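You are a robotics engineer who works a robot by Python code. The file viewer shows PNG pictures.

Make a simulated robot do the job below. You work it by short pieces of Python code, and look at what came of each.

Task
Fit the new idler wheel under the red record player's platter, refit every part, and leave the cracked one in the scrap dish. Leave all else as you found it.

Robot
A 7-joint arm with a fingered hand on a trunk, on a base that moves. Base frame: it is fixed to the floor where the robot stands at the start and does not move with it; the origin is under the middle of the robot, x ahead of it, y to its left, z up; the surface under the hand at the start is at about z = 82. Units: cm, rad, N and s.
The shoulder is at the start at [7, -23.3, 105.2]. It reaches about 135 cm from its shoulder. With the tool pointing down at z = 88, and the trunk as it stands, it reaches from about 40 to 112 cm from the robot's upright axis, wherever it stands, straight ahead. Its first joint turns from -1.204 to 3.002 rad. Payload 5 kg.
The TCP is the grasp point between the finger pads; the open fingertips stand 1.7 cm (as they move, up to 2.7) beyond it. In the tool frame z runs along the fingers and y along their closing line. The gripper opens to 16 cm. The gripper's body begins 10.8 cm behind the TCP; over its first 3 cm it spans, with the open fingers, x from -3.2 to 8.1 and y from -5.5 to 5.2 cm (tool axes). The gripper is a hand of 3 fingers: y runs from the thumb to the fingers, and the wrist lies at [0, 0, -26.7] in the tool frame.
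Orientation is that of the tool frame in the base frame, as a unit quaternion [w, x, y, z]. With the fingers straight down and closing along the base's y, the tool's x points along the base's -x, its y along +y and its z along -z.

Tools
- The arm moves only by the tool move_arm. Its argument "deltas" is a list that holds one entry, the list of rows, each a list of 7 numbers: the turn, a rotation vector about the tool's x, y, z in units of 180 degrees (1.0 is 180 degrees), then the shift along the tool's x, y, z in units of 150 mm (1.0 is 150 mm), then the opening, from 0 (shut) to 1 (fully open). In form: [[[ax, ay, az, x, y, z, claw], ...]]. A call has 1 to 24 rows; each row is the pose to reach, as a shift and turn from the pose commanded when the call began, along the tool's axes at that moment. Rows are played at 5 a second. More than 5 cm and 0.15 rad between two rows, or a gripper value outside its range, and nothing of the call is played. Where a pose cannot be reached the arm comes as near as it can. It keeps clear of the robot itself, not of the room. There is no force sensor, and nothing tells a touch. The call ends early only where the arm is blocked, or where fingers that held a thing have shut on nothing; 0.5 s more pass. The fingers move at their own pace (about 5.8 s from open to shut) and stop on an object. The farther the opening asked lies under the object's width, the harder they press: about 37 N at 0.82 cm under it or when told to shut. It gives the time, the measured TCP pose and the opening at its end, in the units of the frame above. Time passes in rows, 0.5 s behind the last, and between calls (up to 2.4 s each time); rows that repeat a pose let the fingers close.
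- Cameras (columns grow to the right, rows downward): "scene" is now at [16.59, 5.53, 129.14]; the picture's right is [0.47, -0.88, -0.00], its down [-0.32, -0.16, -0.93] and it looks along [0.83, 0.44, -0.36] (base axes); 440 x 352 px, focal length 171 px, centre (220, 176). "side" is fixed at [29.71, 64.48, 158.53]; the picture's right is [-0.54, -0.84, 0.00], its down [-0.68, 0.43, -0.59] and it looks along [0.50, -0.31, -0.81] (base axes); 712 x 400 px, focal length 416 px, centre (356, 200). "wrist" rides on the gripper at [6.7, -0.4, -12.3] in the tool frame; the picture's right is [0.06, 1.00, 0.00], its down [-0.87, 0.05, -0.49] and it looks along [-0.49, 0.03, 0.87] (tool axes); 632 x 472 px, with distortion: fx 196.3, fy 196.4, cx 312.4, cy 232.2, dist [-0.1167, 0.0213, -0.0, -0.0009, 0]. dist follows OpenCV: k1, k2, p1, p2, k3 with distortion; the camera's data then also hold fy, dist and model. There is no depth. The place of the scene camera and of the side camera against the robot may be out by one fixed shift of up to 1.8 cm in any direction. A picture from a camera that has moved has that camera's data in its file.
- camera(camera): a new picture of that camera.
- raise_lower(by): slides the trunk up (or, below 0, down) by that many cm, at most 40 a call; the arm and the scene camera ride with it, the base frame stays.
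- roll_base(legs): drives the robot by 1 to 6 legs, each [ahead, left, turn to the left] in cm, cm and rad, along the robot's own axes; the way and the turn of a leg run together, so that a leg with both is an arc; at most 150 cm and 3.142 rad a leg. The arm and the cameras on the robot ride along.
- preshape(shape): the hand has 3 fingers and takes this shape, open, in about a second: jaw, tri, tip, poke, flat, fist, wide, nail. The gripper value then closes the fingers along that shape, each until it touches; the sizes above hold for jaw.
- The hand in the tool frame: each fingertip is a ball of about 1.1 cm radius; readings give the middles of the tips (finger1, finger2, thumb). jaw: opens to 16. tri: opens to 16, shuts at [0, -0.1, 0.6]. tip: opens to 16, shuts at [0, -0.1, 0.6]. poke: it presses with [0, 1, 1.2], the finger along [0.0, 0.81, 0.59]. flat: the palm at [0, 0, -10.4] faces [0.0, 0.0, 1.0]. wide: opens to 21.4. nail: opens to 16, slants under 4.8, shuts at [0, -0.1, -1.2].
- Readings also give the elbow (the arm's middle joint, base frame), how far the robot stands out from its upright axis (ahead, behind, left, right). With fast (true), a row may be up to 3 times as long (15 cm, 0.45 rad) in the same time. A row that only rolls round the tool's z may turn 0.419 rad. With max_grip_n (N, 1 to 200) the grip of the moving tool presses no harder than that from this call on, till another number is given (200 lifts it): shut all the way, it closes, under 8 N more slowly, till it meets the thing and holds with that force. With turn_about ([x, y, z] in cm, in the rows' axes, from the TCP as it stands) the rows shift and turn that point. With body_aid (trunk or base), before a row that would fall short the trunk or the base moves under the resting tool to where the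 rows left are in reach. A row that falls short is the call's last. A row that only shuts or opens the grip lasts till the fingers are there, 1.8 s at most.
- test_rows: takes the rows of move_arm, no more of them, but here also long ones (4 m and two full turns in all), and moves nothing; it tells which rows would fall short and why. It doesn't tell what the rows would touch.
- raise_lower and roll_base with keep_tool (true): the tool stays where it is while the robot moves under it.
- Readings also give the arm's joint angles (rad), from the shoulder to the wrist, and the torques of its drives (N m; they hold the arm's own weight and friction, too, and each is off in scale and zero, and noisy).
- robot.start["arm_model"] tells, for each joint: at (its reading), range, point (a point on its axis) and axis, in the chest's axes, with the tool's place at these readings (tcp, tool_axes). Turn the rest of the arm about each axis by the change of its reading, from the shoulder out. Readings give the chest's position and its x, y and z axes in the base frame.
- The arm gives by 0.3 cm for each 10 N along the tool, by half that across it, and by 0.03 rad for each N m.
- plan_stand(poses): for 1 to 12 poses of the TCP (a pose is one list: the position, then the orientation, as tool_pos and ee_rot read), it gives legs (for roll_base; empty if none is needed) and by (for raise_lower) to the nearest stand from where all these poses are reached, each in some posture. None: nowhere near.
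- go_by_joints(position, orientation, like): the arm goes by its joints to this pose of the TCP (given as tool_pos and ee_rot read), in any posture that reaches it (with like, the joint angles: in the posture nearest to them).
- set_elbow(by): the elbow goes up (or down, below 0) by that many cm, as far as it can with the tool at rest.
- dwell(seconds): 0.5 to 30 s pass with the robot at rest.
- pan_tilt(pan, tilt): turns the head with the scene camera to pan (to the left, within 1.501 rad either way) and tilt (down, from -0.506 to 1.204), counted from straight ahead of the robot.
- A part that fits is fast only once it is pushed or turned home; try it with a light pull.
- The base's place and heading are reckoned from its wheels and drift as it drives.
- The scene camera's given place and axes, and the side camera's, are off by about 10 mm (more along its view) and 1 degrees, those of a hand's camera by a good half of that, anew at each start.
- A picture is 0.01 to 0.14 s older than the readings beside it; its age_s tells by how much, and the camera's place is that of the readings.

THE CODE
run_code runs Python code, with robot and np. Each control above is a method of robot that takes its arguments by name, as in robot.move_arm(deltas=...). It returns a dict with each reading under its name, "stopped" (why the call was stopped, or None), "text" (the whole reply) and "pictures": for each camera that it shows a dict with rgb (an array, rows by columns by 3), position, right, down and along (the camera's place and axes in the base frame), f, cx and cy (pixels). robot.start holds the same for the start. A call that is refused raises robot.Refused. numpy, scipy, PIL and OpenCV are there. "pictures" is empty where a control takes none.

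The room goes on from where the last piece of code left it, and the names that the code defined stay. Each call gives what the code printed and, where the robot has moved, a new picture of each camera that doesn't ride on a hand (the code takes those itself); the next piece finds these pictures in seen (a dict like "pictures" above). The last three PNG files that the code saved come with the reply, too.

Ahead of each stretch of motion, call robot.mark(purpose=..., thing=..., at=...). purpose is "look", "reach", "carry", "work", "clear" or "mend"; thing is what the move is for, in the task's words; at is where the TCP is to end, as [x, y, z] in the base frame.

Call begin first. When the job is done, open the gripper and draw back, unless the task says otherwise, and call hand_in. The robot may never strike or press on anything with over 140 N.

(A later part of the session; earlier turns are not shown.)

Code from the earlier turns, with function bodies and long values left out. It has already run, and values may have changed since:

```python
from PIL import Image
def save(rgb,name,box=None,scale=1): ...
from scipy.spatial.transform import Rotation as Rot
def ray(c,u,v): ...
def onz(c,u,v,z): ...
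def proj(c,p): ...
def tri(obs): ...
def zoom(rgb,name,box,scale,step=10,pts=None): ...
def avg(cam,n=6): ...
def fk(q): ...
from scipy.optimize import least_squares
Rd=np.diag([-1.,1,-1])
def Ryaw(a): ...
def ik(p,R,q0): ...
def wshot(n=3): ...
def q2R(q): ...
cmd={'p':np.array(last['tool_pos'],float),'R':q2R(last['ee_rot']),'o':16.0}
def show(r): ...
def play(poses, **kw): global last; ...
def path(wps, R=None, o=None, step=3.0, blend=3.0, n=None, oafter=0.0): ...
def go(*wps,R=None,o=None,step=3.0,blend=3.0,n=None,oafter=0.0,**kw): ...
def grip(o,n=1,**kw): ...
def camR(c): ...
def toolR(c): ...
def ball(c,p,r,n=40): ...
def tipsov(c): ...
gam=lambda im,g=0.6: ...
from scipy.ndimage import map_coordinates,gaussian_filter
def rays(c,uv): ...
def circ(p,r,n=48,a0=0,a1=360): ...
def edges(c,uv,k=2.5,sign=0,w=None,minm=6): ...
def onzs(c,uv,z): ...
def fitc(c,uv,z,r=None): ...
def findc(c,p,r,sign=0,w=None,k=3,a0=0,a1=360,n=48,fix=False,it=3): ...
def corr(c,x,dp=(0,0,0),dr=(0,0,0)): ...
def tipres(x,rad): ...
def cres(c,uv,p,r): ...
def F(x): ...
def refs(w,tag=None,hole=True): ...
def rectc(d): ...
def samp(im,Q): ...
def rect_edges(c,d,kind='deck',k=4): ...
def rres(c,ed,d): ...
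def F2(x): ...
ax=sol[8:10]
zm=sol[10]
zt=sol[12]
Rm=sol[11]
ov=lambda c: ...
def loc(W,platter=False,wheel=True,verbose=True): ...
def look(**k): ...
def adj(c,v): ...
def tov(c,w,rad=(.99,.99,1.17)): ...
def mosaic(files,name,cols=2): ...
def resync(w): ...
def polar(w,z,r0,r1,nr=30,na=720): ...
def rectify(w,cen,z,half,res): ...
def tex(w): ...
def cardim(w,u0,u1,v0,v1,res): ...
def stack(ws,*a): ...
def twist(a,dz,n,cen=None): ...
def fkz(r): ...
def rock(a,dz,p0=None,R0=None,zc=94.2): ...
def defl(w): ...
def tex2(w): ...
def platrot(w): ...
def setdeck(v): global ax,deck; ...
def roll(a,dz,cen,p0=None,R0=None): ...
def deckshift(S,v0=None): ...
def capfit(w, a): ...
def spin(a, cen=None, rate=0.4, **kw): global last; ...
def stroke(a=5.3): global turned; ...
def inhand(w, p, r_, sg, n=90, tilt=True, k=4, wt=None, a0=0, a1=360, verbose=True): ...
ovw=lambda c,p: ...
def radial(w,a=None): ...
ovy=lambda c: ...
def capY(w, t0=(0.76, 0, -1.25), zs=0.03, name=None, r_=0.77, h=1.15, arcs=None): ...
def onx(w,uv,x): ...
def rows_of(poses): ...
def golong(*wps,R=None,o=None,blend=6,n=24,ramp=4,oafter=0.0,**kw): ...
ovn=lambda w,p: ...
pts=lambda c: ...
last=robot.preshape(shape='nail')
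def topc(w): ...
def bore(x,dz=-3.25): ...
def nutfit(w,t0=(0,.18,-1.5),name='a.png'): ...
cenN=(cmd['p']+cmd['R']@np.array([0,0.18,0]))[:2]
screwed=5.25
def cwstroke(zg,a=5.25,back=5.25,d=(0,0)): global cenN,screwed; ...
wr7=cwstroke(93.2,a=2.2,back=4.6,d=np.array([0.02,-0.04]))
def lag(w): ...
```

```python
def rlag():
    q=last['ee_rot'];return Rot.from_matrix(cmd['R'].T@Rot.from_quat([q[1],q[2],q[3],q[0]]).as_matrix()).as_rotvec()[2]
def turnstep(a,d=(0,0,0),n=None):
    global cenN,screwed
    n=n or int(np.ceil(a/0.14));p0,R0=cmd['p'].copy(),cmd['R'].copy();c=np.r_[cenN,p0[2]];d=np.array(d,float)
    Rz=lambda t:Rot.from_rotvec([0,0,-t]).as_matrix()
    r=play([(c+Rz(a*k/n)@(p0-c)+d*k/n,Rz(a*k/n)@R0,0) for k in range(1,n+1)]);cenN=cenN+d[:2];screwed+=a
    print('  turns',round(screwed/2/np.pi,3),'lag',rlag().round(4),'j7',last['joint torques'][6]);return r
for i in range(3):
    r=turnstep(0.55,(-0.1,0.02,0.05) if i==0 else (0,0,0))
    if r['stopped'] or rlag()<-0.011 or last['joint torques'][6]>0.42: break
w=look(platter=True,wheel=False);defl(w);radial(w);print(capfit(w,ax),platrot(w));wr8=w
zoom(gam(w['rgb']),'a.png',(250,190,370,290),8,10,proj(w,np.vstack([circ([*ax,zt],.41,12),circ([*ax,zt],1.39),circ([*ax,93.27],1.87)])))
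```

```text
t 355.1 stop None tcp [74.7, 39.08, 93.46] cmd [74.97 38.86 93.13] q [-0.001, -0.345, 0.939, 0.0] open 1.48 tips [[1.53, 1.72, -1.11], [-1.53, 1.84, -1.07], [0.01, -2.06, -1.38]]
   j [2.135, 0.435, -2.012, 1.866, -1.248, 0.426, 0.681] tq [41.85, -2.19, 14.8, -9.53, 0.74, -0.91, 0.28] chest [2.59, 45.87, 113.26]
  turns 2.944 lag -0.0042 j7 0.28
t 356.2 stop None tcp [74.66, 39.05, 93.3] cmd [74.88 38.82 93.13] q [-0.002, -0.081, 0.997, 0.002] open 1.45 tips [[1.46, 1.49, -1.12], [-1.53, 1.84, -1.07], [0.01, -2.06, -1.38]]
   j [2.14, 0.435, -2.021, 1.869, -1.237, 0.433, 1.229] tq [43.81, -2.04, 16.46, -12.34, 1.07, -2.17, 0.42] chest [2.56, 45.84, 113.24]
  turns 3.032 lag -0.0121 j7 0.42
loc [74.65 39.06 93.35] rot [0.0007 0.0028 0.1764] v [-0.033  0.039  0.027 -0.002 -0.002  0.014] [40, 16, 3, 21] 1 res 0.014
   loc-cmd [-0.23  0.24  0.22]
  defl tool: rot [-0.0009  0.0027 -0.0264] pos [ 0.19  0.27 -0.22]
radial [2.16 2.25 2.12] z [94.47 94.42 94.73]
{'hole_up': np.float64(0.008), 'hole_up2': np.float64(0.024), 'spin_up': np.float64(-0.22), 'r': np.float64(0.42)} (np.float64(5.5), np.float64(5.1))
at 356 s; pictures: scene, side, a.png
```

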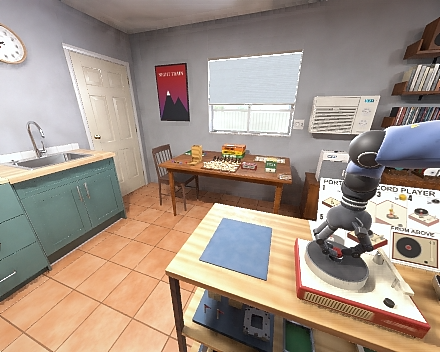

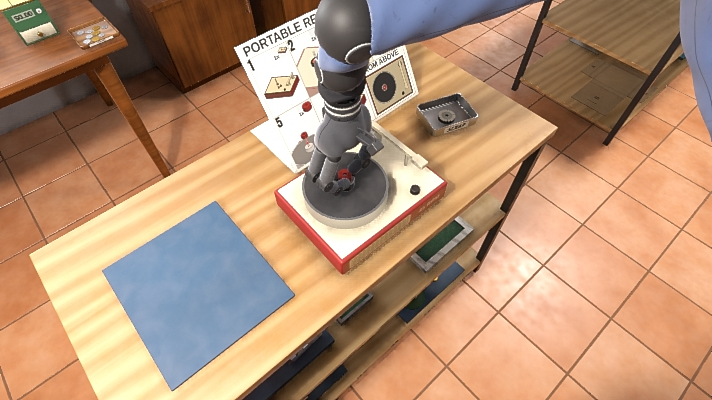

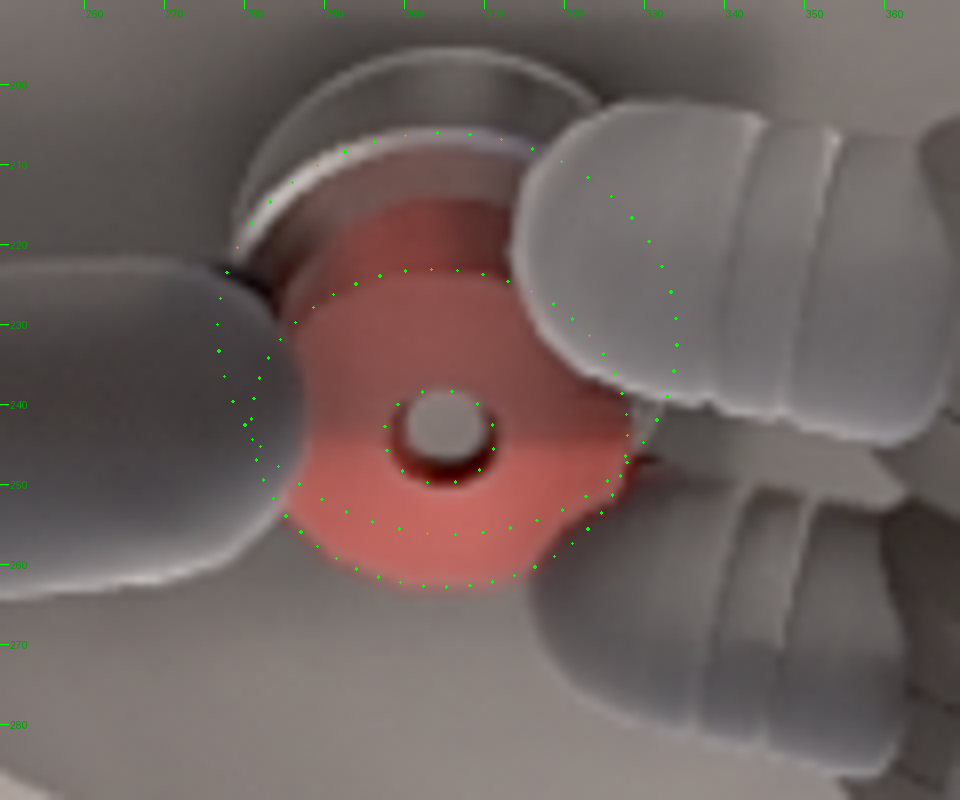

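```python
wA=loc(wshot(10),platter=True,wheel=False)
r=turnstep(0.2,(-0.10,0.08,0.05),n=3)
wB=loc(wshot(10),platter=True,wheel=False);defl(wB);radial(wB);print(capfit(wB,ax),platrot(wB))
def topview(w,z,R_=2.2,n=440):
    g=np.linspace(-R_,R_,n);Xg,Yg=np.meshgrid(g,g);uv=proj(w,np.c_[ax[0]+Yg.ravel(),ax[1]+Xg.ravel(),np.full(n*n,z)])
    return np.stack([map_coordinates(w['rgb'][...,c].astype(float),[uv[:,1],uv[:,0]],order=3).reshape(n,n) for c in range(3)],-1)
Image.fromarray(np.clip(gam(np.clip(np.hstack([topview(wA,zt,n=700),topview(wB,zt,n=700)]),0,255)),0,255).astype(np.uint8)).save('a.png')
def facet(w):
    out=[]
    for a0,a1 in ((-30,60),(150,245)):
        e=edges(w,proj(w,circ([*ax,zt],1.39,120,a0,a1)),2,0,[1,-.3,-.3] if a0<0 else None,2);Pp=onzs(w,e,zt)[:,:2]-ax
        th=np.arctan2(Pp[:,1],Pp[:,0]);rr=np.linalg.norm(Pp,axis=1)
        for N in (12,16,20,24):
            A=np.c_[np.ones_like(th),np.cos(th),np.sin(th),np.cos(N*th),np.sin(N*th)]
            c=least_squares(lambda c:A@c-rr,np.r_[1.39,0,0,0,0],loss='cauchy',f_scale=.01).x
            out.append((N,round(float(np.hypot(c[3],c[4])),4),round(float(np.degrees(np.arctan2(c[4],c[3]))/N),1)))
    return out
print(facet(wA));print(facet(wB))
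```

```text
loc [74.65 39.06 93.35] rot [0.0006 0.0027 0.1764] v [-0.034  0.04   0.027 -0.002 -0.002  0.014] [40, 16, 3, 20] 1 res 0.013
t 357.0 stop None tcp [74.57, 39.09, 93.41] cmd [74.75 38.9  93.18] q [0.0, 0.019, 1.0, -0.001] open 1.44 tips [[1.47, 1.38, -1.14], [-1.44, 1.86, -1.15], [0.01, -2.06, -1.38]]
   j [2.124, 0.44, -1.995, 1.873, -1.262, 0.417, 1.426] tq [44.12, -2.58, 16.46, -12.32, 0.98, -2.15, 0.36] chest [2.6, 45.86, 113.24]
  turns 3.064 lag -0.012 j7 0.36
loc [74.56 39.07 93.35] rot [-0.0014 -0.0028 -0.0245] v [-0.054  0.079 -0.035  0.    -0.001  0.012] [40, 18, 12, 24] 1 res 0.01
  defl tool: rot [ 0.0013 -0.0028 -0.0255] pos [ 0.2   0.16 -0.17]
radial [2.16 2.15 2.15] z [94.48 94.5  94.73]
{'hole_up': np.float64(-0.016), 'hole_up2': np.float64(-0.02), 'spin_up': np.float64(-0.237), 'r': np.float64(0.427)} (np.float64(5.0), np.float64(5.2))
[(12, 0.0138, 1.8), (16, 0.0081, 3.1), (20, 0.0067, -5.4), (24, 0.0058, 7.0), (12, 0.013, -4.2), (16, 0.0114, 2.2), (20, 0.001, -4.4), (24, 0.0055, 5.0)]
[(12, 0.009, -4.1), (16, 0.0106, -2.7), (20, 0.0071, -2.8), (24, 0.0032, 1.1), (12, 0.0154, -6.7), (16, 0.0108, 0.3), (20, 0.0061, 4.1), (24, 0.0059, -7.5)]
at 357 s; pictures: scene, side, a.png
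```

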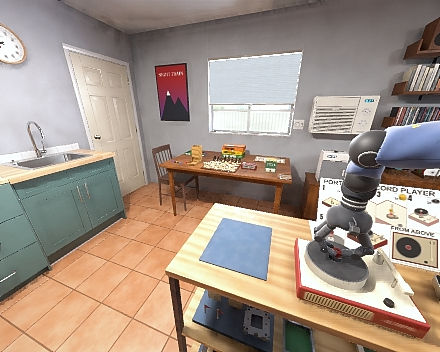

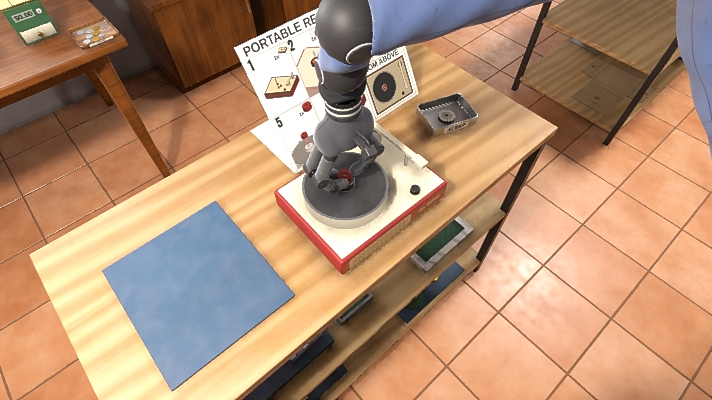

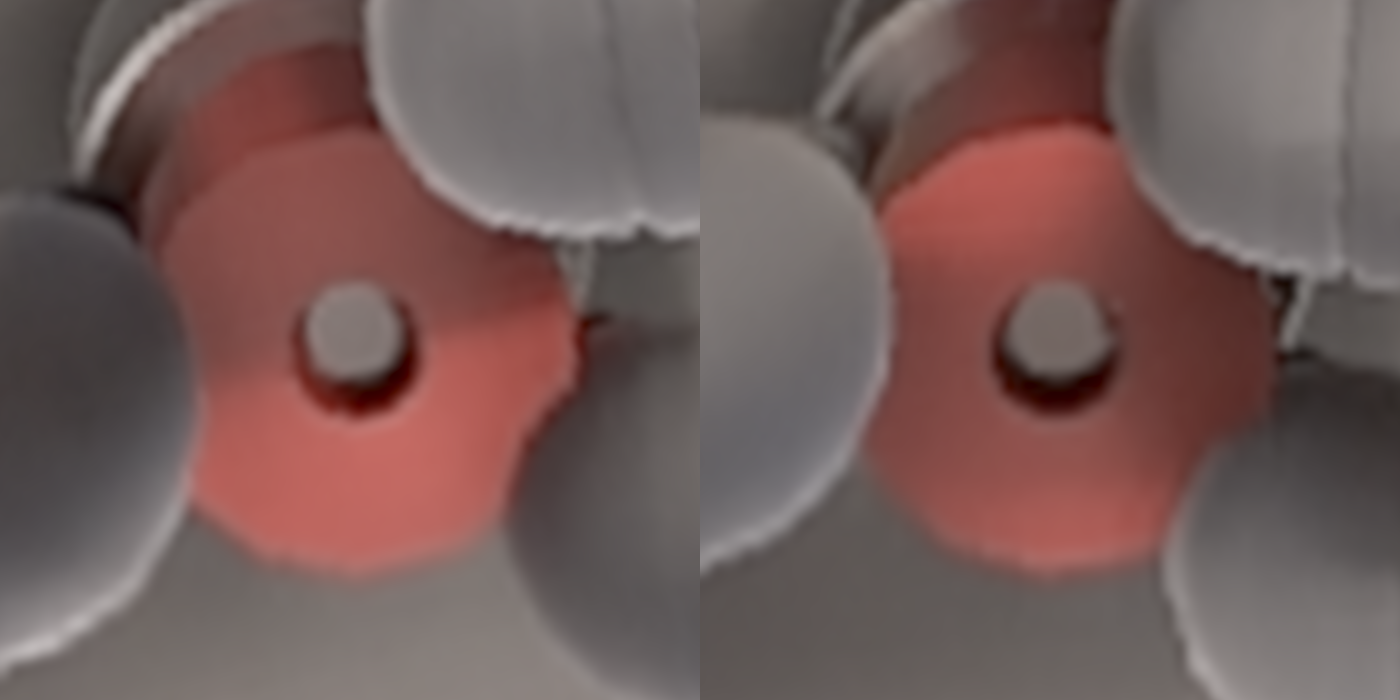

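```python
def facet2(w,z=None,Ns=(13,14,15),arcs=None,plot=False):
    z=zt if z is None else z
    p0=np.r_[(w['tcpc']+w['Rt']@[0,.17,0])[:2],z];c,rr,e,res=findc(w,p0,.42,1,k=3.5)
    yaw=np.degrees(np.arctan2(-w['Rt'][1,0],-w['Rt'][0,0]));TH=[];RR=[];ID=[]
    for i,(a0,a1) in enumerate(arcs or ((-55,22),(178,232))):
        e=edges(w,proj(w,circ(c,1.39,120,a0+yaw,a1+yaw)),1.6,0,[1,-.5,-.5] if i==0 else [1,0,0],1.5);Pp=onzs(w,e,z)[:,:2]-c[:2]
        TH+=list(np.arctan2(Pp[:,1],Pp[:,0]));RR+=list(np.linalg.norm(Pp,axis=1));ID+=[i]*len(e)
    th,rr,ID=np.array(TH),np.array(RR),np.array(ID);out=[]
    for N in Ns:
        A=np.c_[ID==0,ID==1,np.sin(th)*(ID==0),np.sin(th)*(ID==1),np.cos(N*th),np.sin(N*th)].astype(float)
        s=least_squares(lambda c:A@c-rr,np.r_[1.39,1.39,0,0,0,0],loss='cauchy',f_scale=.015);c_=s.x
        out.append((N,round(float(np.hypot(c_[4],c_[5])),4),round(float(np.degrees(np.arctan2(c_[5],c_[4]))/N),1),round(float(s.cost)*1e3,1)))
    return round(yaw,1),out
for k in ['w3','w4','w9','w12','w24','w25','w26','w27','w28','w29','w30','w31','w32','w33','w34','w35','w36','w37','w38','wr7','wr8','wA','wB']:
    try: print(k,globals()[k]['tcpc'].round(2),facet2(globals()[k]))
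    except Exception as ex: print(k,'fail')
```

```text
w3 [74.67 38.31 95.17] (np.float64(0.1), [(13, 0.0046, -11.4, 9.9), (14, 0.0128, 9.2, 4.9), (15, 0.0063, 5.3, 9.3)])
w4 [74.64 38.29 94.94] (np.float64(-0.1), [(13, 0.0043, -8.9, 9.3), (14, 0.0131, 9.4, 3.5), (15, 0.0052, 4.4, 8.9)])
w9 [74.63 38.21 94.54] (np.float64(-0.1), [(13, 0.0058, -9.0, 8.8), (14, 0.0131, 9.7, 2.7), (15, 0.0063, 4.3, 8.4)])
w12 [74.62 38.18 94.87] (np.float64(-0.2), [(13, 0.0088, -8.5, 8.5), (14, 0.0129, 9.1, 5.0), (15, 0.004, 3.0, 10.0)])
w24 [74.52 38.8  94.86] (np.float64(-169.6), [(13, 0.004, -0.8, 11.9), (14, 0.008, 7.0, 10.5), (15, 0.0032, -11.9, 12.2)])
w25 [74.52 38.81 94.86] (np.float64(-169.6), [(13, 0.0037, -0.5, 10.7), (14, 0.0087, 7.3, 8.9), (15, 0.0046, -11.7, 10.4)])
w26 [74.62 38.31 95.64] (np.float64(0.1), [(13, 0.0041, 3.9, 9.3), (14, 0.0126, 0.2, 5.1), (15, 0.0048, -6.1, 9.1)])
w27 [74.57 38.27 93.02] (np.float64(0.2), [(13, 0.0059, 6.7, 7.3), (14, 0.011, -2.0, 4.1), (15, 0.0044, -10.8, 7.9)])
w28 [74.65 38.4  92.86] (np.float64(0.1), [(13, 0.0054, 6.9, 8.9), (14, 0.0123, -0.9, 4.3), (15, 0.0045, -9.0, 9.2)])
w29 [74.65 38.35 92.98] (np.float64(0.2), [(13, 0.005, 6.3, 10.5), (14, 0.0121, -1.8, 5.7), (15, 0.006, -9.6, 10.2)])
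w30 [74.68 38.23 93.27] (np.float64(0.4), [(13, 0.006, 7.5, 11.8), (14, 0.0128, -1.2, 7.1), (15, 0.0042, -8.0, 12.2)])
w31 [74.72 38.52 93.15] (np.float64(0.1), [(13, 0.0078, 6.6, 6.9), (14, 0.0123, -1.7, 2.6), (15, 0.0041, -11.3, 8.2)])
w32 [74.75 38.25 92.95] (np.float64(0.0), [(13, 0.0063, 7.7, 10.8), (14, 0.0139, -1.5, 4.5), (15, 0.0084, -9.9, 9.9)])
w33 [74.75 38.21 93.03] (np.float64(-0.1), [(13, 0.0076, 6.7, 9.7), (14, 0.0131, -1.7, 4.7), (15, 0.0071, -11.5, 10.3)])
w34 [74.76 38.2  93.11] (np.float64(-0.1), [(13, 0.0085, 5.8, 9.4), (14, 0.0129, -1.6, 5.2), (15, 0.0033, -10.0, 11.1)])
w35 [74.76 38.29 93.48] (np.float64(0.1), [(13, 0.0042, 4.9, 8.2), (14, 0.0094, -1.7, 5.5), (15, 0.003, -7.2, 8.5)])
w36 [74.68 38.53 93.27] (np.float64(0.2), [(13, 0.0067, 9.2, 8.2), (14, 0.0123, -1.6, 3.8), (15, 0.0068, -10.8, 8.1)])
w37 [74.73 38.48 92.91] (np.float64(0.1), [(13, 0.0048, 5.6, 7.7), (14, 0.0105, -0.3, 4.4), (15, 0.0029, -8.7, 8.1)])
w38 [74.83 38.91 93.14] (np.float64(0.2), [(13, 0.0037, 7.5, 7.7), (14, 0.0116, -2.6, 2.4), (15, 0.0059, -8.5, 6.7)])
wr7 [74.86 39.06 93.37] (np.float64(72.5), [(13, 0.0046, 3.4, 6.5), (14, 0.0112, 0.6, 2.3), (15, 0.0033, -3.9, 6.9)])
wr8 [74.65 39.06 93.35] (np.float64(10.1), [(13, 0.0069, 3.2, 7.2), (14, 0.0122, 0.1, 3.5), (15, 0.0021, -3.5, 8.4)])
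wA [74.65 39.06 93.35] (np.float64(10.1), [(13, 0.0062, 4.0, 7.6), (14, 0.0129, 0.6, 2.9), (15, 0.003, -6.6, 8.6)])
wB [74.56 39.07 93.35] (np.float64(-1.4), [(13, 0.003, 9.1, 7.1), (14, 0.0107, -2.2, 2.5), (15, 0.0073, -9.4, 5.4)])
at 357 s; pictures: none, as the robot has not moved
```

```python
p0=cmd['p']+[-0.1,0.05,0]
r=go(p0+[0,0,0.3],n=2)
w=look(platter=True,wheel=False);defl(w);radial(w);print(capfit(w,ax),facet2(w));wr9=w
```

```text
t 357.7 stop None tcp [74.57, 39.09, 93.46] cmd [74.65 38.95 93.48] q [0.001, 0.021, 1.0, -0.001] open 1.39 tips [[1.55, 1.41, -1.07], [-1.44, 1.86, -1.15], [0.01, -2.06, -1.38]]
   j [2.126, 0.442, -1.993, 1.874, -1.264, 0.415, 1.431] tq [44.85, -3.07, 18.18, -9.68, 0.96, -0.14, 0.46] chest [2.62, 45.91, 113.16]
loc [74.54 39.07 93.36] rot [-0.0014 -0.0038 -0.0374] v [-0.07   0.09  -0.063 -0.    -0.001  0.002] [40, 18, 12, 24] 1 res 0.009
   loc-cmd [-0.1   0.12 -0.12]
  defl tool: rot [ 0.0013 -0.0039 -0.0126] pos [0.11 0.12 0.12]
radial [2.25 2.14 2.15] z [94.43 94.52 94.75]
{'hole_up': np.float64(-0.02), 'hole_up2': np.float64(-0.015), 'spin_up': np.float64(-0.244), 'r': np.float64(0.424)} (np.float64(-2.1), [(13, 0.0068, 8.4, 7.2), (14, 0.0119, -1.5, 3.7), (15, 0.0075, -11.2, 7.2)])
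at 358 s; pictures: scene, side
```

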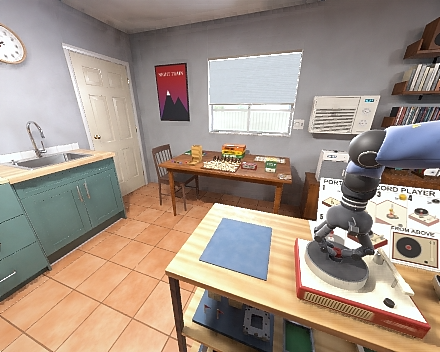

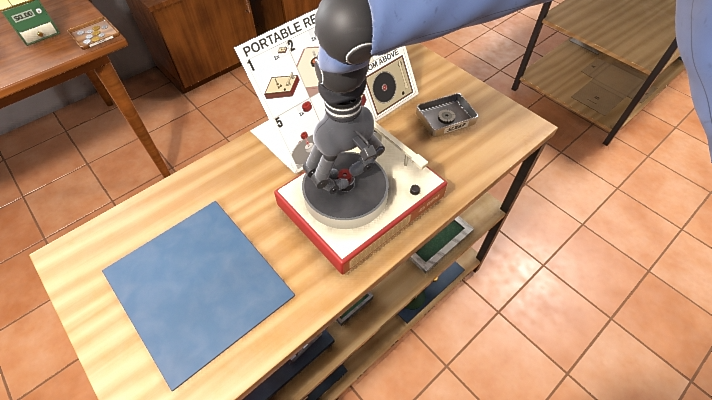

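```python
robot.mark(purpose='clear',thing='red platter nut',at=[60,30,113])
r=play([(cmd['p']-[0,0,.2],cmd['R'],3.6)]*6)
w=look(platter=True,wheel=False);wr10=w;print(capfit(w,ax),facet2(w));inhand(w,[*ax,zm],Rm,1)
zoom(gam(w['rgb']),'a.png',(250,190,370,290),8,10,proj(w,np.vstack([circ([*ax,zt],.41,12),circ([*ax,zt],1.39),circ([*ax,93.27],1.87)])))
if last['opening']>2.8:
    r=go(cmd['p']+[0,0,11],[60,30,113],R=Rd,o=16,oafter=0.17,blend=6,n=22)
    S=avg('side',6);print(deckshift(S))
    up=lambda a:np.array(Image.fromarray(np.clip(a,0,255).astype(np.uint8)).crop((80,0,570,400)).resize((882,720),Image.BICUBIC))
    Image.fromarray(np.hstack([up(robot.start['pictures']['side']['rgb']),up(S['rgb'])])).save('b.png')
    Image.fromarray(np.clip(wshot()['rgb'],0,255).astype(np.uint8)).resize((1264,944)).save('c.png')
```

```text
t 359.2 stop None tcp [74.44, 38.97, 93.51] cmd [74.65 38.95 93.28] q [0.002, 0.027, 1.0, 0.0] open 3.54 tips [[1.47, 2.85, -1.06], [-1.48, 2.79, -1.16], [0.02, -2.89, -1.22]]
   j [2.129, 0.44, -2.0, 1.874, -1.255, 0.419, 1.443] tq [42.08, -1.05, 14.67, -7.33, 0.17, 0.15, 0.15] chest [2.56, 46.03, 113.14]
loc [74.52 39.13 93.48] rot [-0.0012 -0.0034 -0.05  ] v [-0.092 -0.209 -0.015 -0.003 -0.001 -0.001] [40, 19, 10, 24] 1 res 0.007
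   loc-cmd [-0.12  0.18  0.2 ]
{'hole_up': np.float64(-0.025), 'hole_up2': np.float64(-0.019), 'spin_up': np.float64(-0.24), 'r': np.float64(0.424)} (np.float64(-2.9), [(13, 0.0047, 7.0, 5.9), (14, 0.01, -2.3, 2.6), (15, 0.0043, -10.5, 6.0)])
circle at [74.804 39.145 91.662] tilt [-0.0018  0.0004] in tool [-0.272  0.033  1.818] 69 0.006
t 364.0 stop None tcp [59.77, 30.21, 113.06] cmd [ 60.  30. 113.] q [0.002, 0.004, 1.0, 0.001] open 15.92 tips [[1.54, 9.1, 0.73], [-1.54, 9.14, 0.69], [0.03, -9.35, 0.4]]
   j [2.606, 0.609, -2.08, 2.124, -1.264, 0.761, 1.422] tq [27.68, -8.95, 11.11, -14.02, 0.09, 0.22, 0.16] chest [2.5, 45.94, 113.28]
[ 0.0921  0.6569 -0.012 ]
at 364 s; pictures: scene, side, a.png, b.png, c.png
```

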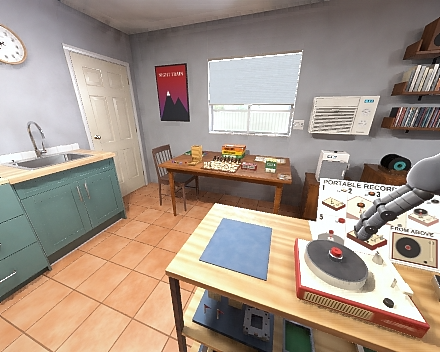

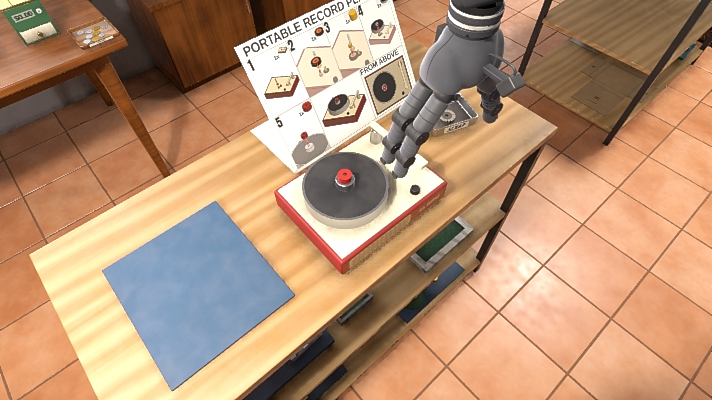

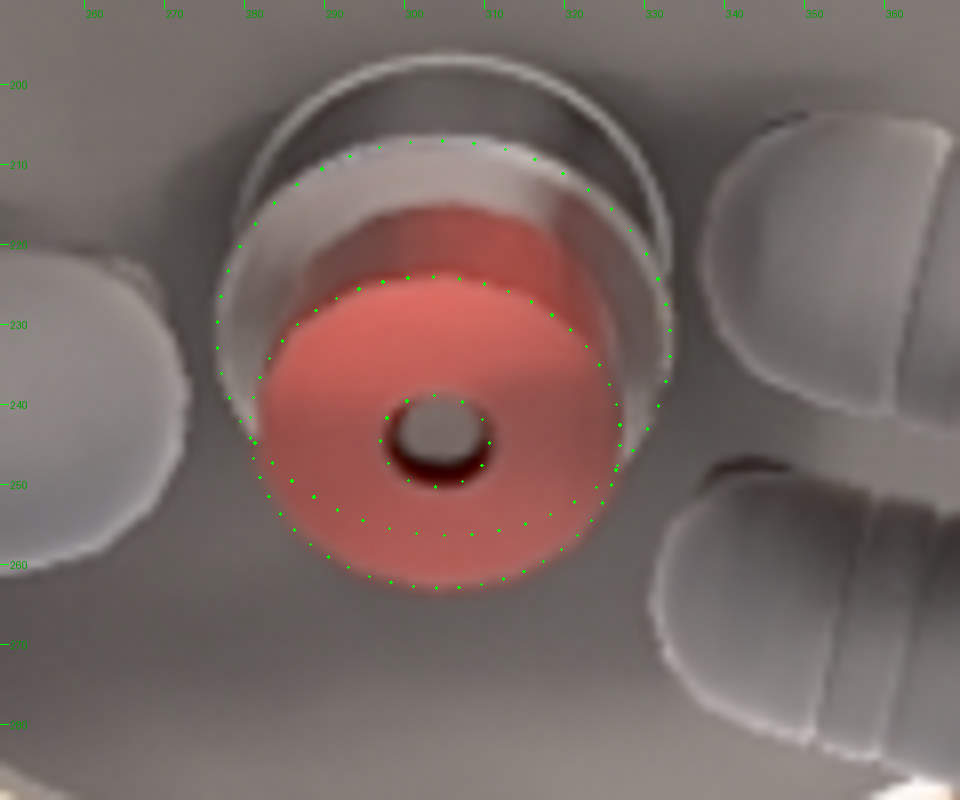

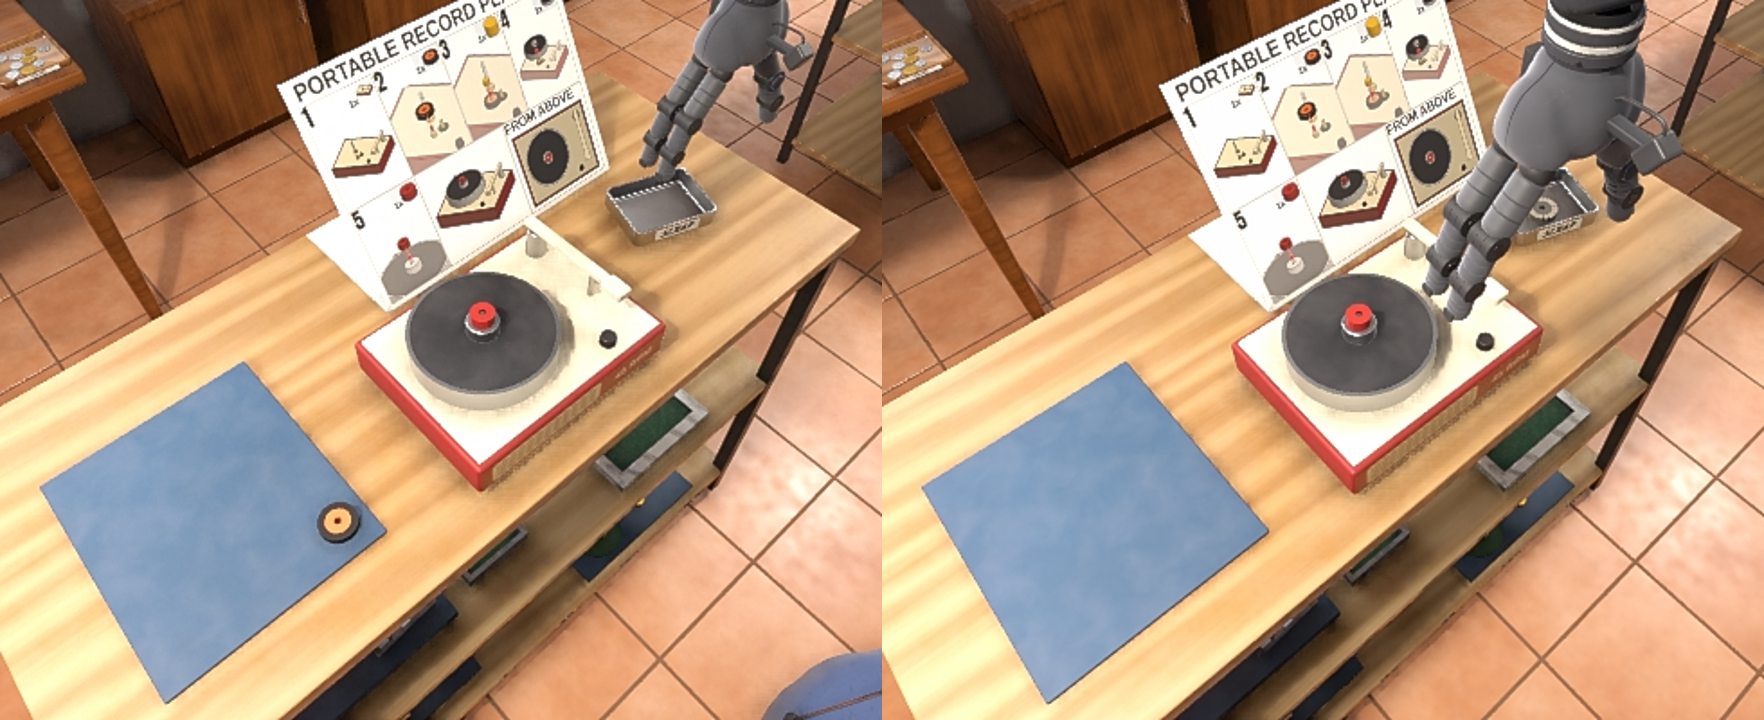

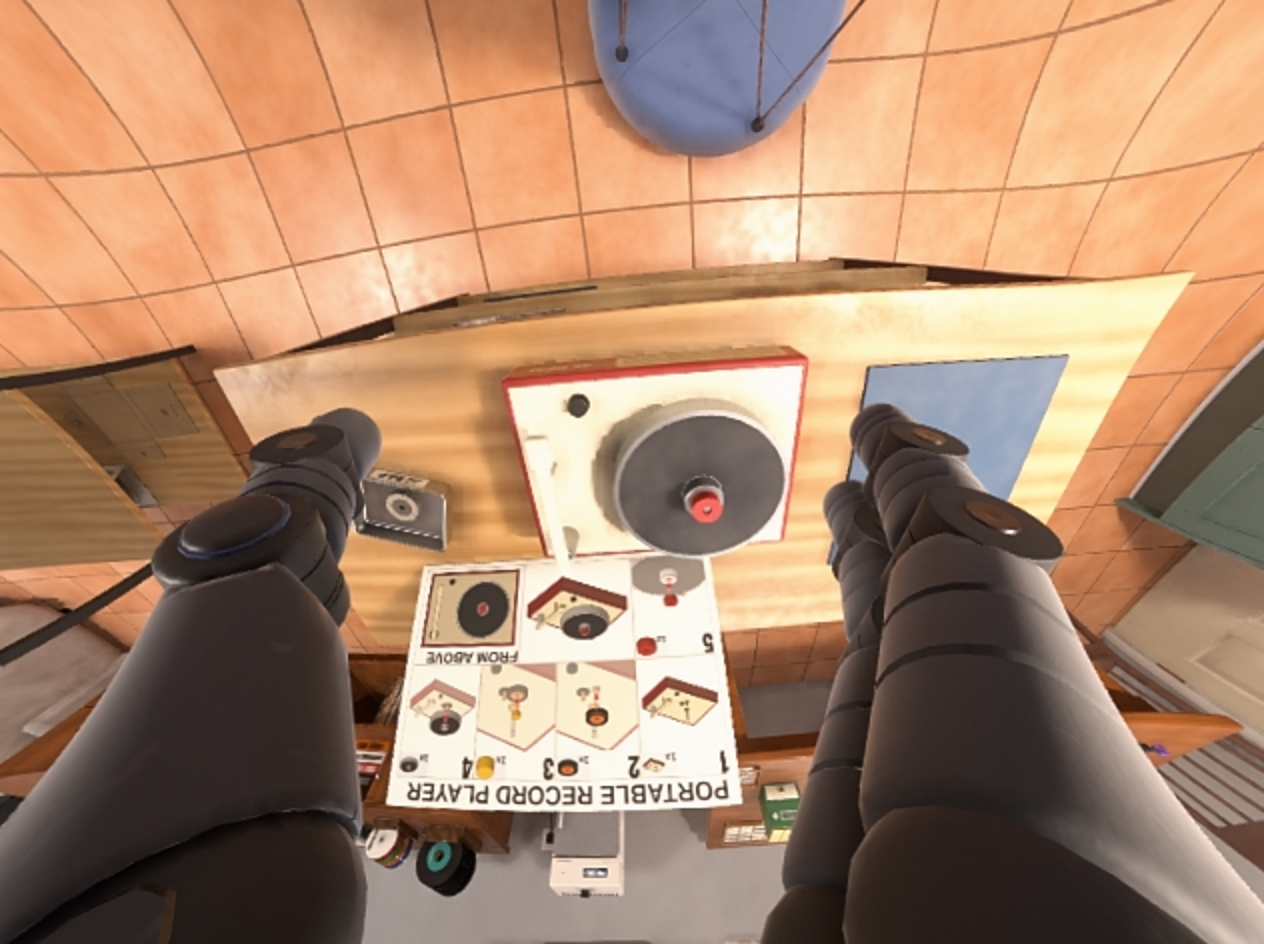

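Request:
hand_in()

```text
Handed in.
```

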